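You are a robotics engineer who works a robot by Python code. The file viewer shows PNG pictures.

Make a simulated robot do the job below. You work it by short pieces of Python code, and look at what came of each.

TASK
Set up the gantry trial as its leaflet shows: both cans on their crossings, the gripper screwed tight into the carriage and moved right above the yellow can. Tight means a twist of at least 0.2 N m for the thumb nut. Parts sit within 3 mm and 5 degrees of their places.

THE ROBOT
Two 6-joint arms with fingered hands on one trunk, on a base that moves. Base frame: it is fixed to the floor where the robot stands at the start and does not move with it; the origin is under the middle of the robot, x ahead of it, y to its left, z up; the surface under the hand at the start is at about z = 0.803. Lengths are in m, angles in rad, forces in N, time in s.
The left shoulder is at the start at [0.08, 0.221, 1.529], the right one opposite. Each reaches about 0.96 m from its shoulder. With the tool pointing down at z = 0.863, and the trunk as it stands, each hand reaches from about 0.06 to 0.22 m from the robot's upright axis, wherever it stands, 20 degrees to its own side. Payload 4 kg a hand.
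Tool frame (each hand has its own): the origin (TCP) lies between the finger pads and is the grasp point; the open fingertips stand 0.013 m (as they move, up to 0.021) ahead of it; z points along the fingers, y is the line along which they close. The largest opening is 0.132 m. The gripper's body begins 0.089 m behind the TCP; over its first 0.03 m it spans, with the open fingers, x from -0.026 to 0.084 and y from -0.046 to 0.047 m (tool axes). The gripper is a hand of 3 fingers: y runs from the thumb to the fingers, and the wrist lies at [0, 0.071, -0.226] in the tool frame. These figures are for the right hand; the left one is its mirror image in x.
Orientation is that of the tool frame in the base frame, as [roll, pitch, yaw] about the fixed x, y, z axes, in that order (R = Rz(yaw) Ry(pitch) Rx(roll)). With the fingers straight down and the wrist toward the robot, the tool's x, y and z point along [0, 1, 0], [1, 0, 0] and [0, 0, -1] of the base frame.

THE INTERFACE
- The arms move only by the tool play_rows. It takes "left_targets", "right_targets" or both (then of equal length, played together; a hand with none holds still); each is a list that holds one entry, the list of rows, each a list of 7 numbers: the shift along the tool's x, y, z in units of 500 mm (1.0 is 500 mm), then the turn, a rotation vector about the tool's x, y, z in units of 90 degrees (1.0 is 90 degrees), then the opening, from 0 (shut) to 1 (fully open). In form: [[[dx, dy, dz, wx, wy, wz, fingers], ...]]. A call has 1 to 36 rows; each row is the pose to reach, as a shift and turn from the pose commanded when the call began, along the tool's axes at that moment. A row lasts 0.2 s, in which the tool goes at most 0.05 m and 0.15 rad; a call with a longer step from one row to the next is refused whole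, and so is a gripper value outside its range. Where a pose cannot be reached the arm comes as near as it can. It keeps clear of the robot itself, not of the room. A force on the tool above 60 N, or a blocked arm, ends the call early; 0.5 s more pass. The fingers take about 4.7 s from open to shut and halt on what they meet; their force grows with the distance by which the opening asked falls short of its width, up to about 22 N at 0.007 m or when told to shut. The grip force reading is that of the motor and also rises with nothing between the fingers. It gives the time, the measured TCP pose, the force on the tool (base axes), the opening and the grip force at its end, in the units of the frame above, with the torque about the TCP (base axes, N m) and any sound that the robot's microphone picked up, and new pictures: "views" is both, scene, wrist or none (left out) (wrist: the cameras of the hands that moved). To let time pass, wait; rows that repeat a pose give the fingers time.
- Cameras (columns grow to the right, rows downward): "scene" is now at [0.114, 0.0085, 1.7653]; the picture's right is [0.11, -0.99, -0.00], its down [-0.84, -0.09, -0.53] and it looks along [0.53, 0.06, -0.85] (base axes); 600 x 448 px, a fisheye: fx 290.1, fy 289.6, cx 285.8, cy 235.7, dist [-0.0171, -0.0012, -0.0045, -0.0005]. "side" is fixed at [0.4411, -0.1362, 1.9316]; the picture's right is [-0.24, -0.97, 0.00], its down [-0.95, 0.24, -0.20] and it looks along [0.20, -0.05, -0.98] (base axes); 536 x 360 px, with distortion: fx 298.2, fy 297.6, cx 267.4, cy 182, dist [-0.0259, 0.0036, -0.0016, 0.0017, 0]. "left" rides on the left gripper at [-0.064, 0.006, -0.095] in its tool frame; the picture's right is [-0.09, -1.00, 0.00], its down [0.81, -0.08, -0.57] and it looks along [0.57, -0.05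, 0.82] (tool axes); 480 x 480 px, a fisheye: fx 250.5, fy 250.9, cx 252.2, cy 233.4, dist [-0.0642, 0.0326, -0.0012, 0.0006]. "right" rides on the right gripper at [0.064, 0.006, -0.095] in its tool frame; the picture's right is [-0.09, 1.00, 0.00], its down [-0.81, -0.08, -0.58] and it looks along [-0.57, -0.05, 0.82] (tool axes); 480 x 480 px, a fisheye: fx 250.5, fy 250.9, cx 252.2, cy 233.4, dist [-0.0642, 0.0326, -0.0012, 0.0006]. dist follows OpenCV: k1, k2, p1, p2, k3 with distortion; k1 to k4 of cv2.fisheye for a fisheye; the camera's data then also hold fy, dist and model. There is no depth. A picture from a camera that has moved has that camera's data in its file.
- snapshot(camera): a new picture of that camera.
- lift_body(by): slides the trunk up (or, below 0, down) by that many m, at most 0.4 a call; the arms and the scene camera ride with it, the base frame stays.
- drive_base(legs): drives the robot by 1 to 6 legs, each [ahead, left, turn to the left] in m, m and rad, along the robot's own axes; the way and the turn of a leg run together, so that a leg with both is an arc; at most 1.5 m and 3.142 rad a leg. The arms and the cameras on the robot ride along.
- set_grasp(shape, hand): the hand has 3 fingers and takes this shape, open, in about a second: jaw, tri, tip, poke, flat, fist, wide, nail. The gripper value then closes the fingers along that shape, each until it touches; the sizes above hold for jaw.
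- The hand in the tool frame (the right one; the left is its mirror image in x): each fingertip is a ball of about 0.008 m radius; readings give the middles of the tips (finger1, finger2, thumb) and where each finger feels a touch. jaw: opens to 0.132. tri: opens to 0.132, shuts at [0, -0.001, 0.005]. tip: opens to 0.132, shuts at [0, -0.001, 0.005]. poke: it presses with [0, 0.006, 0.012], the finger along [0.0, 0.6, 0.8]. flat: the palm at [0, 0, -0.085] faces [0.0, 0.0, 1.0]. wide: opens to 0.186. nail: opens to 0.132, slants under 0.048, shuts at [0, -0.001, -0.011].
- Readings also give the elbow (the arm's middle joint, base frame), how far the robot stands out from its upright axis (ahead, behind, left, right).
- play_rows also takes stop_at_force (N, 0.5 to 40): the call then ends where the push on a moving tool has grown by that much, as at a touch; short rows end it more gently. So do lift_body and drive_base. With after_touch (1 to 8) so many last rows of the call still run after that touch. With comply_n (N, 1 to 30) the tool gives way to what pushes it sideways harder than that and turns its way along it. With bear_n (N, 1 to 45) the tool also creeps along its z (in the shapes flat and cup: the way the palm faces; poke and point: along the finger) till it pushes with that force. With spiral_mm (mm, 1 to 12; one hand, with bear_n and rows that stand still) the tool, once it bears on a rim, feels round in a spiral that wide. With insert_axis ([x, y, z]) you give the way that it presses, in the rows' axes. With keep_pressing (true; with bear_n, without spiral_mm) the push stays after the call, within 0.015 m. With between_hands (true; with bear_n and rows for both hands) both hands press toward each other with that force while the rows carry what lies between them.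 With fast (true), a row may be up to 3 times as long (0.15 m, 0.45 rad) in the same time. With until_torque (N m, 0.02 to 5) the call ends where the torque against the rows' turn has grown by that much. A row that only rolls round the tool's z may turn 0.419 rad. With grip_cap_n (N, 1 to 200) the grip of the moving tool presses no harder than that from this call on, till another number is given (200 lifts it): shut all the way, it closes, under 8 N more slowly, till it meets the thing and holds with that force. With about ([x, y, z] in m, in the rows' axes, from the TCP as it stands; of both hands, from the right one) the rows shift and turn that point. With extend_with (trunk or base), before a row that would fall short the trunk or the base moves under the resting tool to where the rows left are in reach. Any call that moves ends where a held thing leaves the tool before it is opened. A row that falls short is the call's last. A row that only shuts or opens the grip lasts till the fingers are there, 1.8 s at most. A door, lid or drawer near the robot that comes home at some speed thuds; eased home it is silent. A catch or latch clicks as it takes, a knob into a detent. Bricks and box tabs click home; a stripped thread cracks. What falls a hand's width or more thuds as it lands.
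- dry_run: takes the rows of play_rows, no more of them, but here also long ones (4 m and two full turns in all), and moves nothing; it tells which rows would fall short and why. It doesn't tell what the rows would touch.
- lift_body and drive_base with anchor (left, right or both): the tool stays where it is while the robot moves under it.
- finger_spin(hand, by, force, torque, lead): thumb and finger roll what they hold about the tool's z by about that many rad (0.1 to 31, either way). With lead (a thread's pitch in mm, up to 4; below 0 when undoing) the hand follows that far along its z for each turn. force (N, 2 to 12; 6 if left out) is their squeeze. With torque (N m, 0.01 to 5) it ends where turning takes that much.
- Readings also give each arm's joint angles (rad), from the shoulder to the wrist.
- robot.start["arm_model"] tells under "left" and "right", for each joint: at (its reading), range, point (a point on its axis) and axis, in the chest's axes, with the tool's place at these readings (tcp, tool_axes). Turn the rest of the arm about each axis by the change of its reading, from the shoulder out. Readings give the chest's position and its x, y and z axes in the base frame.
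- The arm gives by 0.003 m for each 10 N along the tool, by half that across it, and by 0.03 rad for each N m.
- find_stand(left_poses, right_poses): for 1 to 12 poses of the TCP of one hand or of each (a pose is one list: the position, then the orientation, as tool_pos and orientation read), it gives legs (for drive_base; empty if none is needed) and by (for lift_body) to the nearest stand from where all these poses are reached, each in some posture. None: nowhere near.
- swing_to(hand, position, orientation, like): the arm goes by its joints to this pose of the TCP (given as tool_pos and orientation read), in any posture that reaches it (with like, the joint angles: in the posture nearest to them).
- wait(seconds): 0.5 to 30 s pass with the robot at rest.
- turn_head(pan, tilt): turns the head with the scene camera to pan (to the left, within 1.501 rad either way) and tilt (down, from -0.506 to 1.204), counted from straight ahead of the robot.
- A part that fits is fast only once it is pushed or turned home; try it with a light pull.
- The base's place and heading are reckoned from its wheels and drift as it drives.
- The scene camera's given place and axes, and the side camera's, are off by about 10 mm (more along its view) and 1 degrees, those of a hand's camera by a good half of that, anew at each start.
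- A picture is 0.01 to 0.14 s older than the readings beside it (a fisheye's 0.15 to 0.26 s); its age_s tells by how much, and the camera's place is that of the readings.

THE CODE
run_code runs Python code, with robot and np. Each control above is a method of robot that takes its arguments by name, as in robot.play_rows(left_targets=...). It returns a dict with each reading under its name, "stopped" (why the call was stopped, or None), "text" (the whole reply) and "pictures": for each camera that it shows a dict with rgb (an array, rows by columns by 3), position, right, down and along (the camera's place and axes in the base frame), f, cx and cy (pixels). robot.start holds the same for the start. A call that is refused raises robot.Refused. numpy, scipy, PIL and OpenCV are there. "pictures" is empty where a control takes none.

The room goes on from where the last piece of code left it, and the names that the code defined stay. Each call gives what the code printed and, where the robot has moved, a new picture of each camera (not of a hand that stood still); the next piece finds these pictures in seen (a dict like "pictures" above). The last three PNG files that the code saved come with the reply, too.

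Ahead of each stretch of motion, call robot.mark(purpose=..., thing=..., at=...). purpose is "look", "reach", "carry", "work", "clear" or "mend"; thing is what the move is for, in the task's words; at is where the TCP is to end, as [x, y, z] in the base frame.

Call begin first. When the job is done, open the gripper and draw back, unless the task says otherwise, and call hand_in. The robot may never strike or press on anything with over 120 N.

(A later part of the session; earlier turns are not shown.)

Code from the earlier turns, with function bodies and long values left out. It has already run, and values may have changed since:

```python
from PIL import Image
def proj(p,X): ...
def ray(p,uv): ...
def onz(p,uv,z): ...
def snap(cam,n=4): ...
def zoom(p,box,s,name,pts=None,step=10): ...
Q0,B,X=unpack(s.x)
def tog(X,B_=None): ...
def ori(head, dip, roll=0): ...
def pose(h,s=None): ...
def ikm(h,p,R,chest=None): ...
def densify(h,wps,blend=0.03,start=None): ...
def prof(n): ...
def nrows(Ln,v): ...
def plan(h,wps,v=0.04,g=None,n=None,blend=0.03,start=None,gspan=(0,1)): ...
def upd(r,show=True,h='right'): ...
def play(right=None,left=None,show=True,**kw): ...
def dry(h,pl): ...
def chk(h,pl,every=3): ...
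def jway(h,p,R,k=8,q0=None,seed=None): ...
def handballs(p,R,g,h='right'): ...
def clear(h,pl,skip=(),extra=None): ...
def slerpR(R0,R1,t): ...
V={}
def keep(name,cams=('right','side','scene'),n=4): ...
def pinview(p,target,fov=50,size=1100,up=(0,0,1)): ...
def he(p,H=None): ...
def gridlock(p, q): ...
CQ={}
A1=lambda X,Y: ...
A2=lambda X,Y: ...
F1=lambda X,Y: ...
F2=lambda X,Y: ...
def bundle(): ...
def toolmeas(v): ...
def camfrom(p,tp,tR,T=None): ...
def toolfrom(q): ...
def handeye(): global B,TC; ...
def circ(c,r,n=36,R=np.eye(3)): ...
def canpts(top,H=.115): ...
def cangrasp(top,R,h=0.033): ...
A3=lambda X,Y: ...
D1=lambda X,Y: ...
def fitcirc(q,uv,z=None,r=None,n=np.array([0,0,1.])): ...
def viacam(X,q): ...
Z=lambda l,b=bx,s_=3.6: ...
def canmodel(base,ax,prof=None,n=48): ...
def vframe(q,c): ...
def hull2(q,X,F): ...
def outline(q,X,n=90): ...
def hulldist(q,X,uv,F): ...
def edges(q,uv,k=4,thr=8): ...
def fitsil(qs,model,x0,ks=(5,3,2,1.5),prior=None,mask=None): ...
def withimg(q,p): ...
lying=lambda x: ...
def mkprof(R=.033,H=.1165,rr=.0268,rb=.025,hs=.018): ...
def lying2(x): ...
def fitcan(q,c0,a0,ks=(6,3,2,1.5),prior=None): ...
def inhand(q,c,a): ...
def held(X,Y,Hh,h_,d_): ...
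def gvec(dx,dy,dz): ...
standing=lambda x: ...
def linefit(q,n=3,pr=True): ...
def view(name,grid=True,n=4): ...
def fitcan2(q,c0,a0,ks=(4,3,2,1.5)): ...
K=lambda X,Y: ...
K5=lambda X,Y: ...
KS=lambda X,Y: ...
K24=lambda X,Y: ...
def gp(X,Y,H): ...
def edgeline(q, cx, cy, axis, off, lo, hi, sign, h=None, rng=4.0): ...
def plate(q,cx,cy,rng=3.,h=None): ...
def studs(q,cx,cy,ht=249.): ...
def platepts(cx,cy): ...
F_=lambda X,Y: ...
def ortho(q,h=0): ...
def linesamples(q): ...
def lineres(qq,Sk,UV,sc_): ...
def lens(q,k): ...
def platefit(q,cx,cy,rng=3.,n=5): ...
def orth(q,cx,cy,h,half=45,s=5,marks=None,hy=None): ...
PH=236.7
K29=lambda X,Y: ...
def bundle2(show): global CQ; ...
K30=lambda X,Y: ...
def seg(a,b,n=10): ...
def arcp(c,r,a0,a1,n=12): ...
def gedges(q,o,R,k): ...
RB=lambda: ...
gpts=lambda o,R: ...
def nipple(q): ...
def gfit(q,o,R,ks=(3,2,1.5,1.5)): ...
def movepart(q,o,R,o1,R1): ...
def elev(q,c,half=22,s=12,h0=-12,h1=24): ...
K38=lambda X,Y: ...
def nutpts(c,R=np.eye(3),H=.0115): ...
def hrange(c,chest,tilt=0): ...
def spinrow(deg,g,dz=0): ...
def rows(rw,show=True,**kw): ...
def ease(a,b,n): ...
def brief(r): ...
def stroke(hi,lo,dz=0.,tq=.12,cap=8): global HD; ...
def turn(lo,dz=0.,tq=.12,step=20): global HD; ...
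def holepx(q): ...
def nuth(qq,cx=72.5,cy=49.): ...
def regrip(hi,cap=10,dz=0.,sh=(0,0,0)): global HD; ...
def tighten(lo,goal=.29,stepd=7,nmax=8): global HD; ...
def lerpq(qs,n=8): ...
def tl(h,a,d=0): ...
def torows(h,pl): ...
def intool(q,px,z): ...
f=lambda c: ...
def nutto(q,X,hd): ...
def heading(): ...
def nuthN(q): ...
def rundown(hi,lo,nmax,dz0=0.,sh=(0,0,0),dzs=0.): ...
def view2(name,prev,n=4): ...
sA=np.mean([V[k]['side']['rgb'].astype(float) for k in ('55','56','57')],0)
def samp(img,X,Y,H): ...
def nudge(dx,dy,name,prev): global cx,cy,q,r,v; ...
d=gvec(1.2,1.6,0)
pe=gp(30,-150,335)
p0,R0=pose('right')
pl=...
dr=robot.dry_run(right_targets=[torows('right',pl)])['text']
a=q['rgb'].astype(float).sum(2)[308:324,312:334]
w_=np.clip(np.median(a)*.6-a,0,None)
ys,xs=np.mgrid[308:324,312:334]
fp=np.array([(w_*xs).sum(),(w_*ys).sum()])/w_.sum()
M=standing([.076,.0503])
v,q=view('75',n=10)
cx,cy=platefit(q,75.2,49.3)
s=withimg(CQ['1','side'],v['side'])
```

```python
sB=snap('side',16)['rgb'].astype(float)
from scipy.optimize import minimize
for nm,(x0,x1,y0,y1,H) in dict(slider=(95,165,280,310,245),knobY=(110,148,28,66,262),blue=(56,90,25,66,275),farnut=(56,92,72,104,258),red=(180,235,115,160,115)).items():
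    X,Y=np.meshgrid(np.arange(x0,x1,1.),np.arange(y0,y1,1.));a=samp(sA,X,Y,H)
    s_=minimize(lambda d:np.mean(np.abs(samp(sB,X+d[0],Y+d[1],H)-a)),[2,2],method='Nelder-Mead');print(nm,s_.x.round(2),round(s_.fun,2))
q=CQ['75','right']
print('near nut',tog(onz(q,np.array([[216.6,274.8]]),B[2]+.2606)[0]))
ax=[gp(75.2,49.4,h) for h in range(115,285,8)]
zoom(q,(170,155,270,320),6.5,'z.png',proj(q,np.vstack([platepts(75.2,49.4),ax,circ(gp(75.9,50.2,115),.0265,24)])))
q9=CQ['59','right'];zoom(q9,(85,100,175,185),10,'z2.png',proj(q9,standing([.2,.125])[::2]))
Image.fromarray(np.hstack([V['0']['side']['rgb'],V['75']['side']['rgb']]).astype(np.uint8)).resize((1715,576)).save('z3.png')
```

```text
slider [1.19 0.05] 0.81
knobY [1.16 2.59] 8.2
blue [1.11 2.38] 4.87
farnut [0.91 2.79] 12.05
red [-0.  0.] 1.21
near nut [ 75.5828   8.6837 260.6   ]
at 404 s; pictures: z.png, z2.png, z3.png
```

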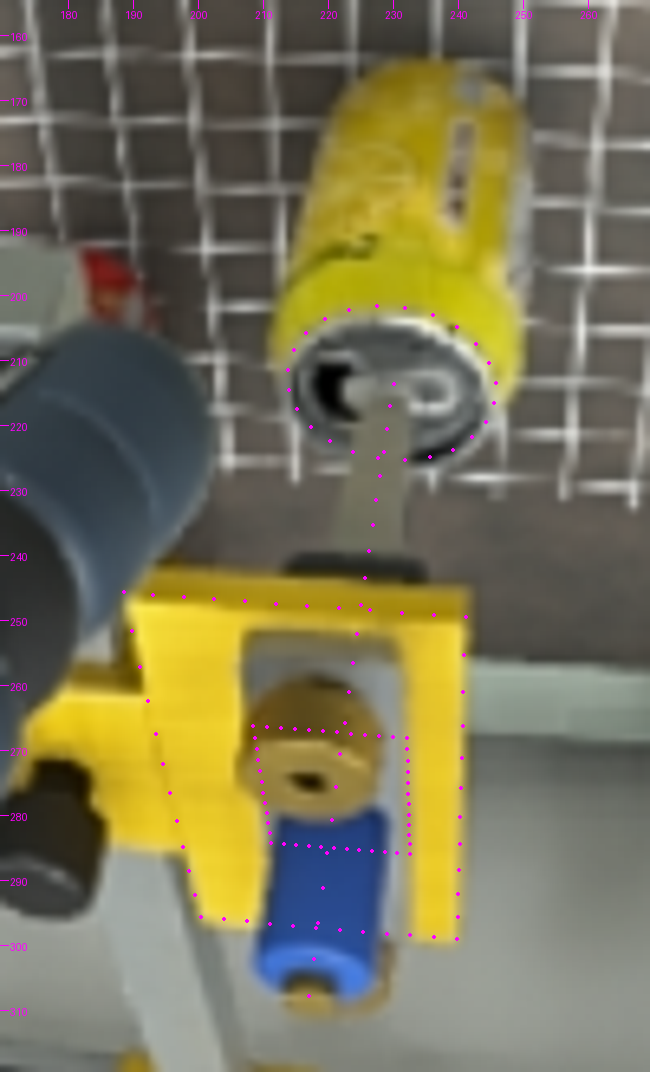

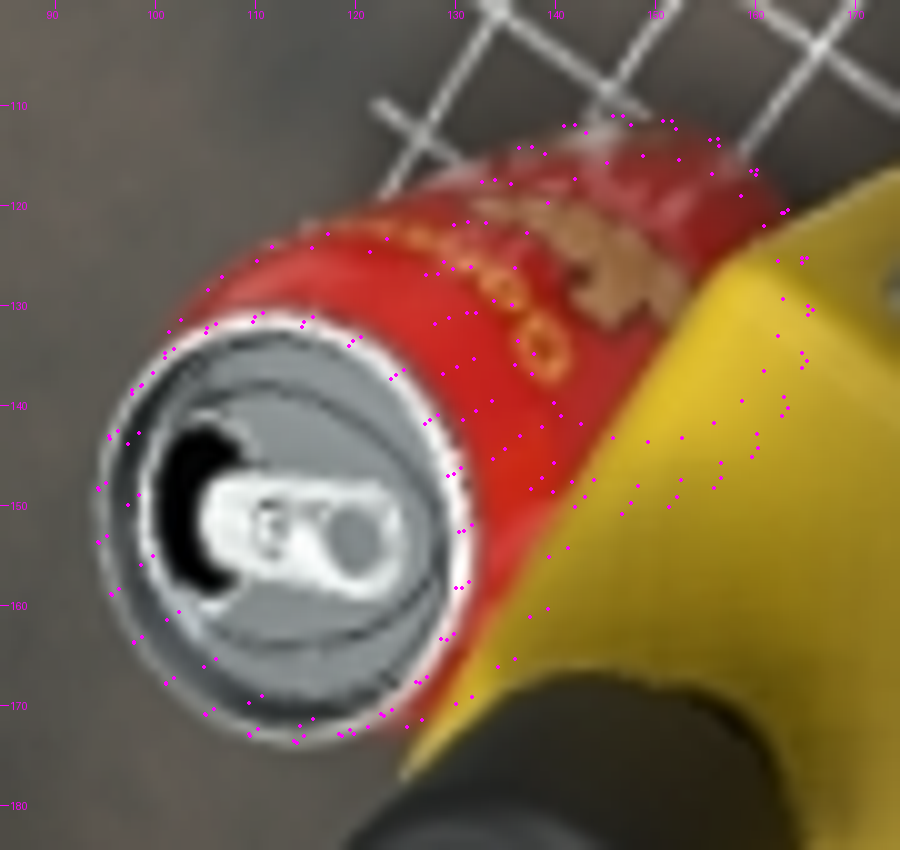

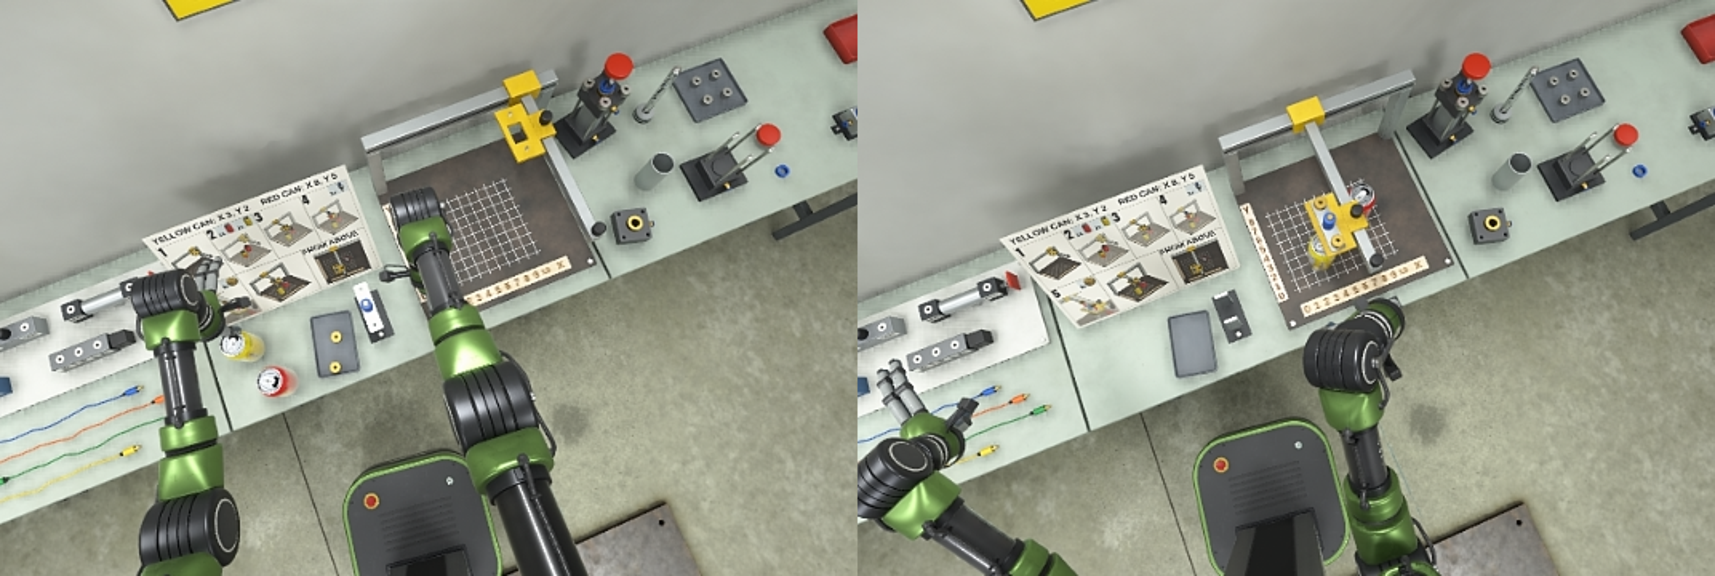

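```python
q=CQ['75','right']
print('L',edgeline(q,75.2,49.4,0,-25.6,-55,55,1,PH,5)+25.6,'R',edgeline(q,75.2,49.4,0,35.3,32,57,-1,PH,5)-35.3,'Bk',edgeline(q,75.2,49.4,1,60,-23,-18,-1,PH,10)-60)
a=q['rgb'].astype(float);bl=np.clip(a[...,2]-a[...,0]-30,0,30)/30
for row,H in ((288,260),(292,268)):
    w_=bl[row,200:240];u=(w_*np.arange(200,240)).sum()/w_.sum();d_=ray(q,np.array([[u,row]]))[0];t=np.linspace(.2,.5,3000);P=tog(q['position']+t[:,None]*d_);print('blue axis',P[np.argmin(abs(P[:,1]-49.5))])
```

```text
L 75.08138661105102 R 75.28092723565196 Bk 51.168580819958294
blue axis [ 73.7839  49.5339 254.1269]
blue axis [ 74.078   49.5258 260.136 ]
at 404 s; pictures: none, as the robot has not moved
```

Request:
hand_in()

```text
Handed in.
```

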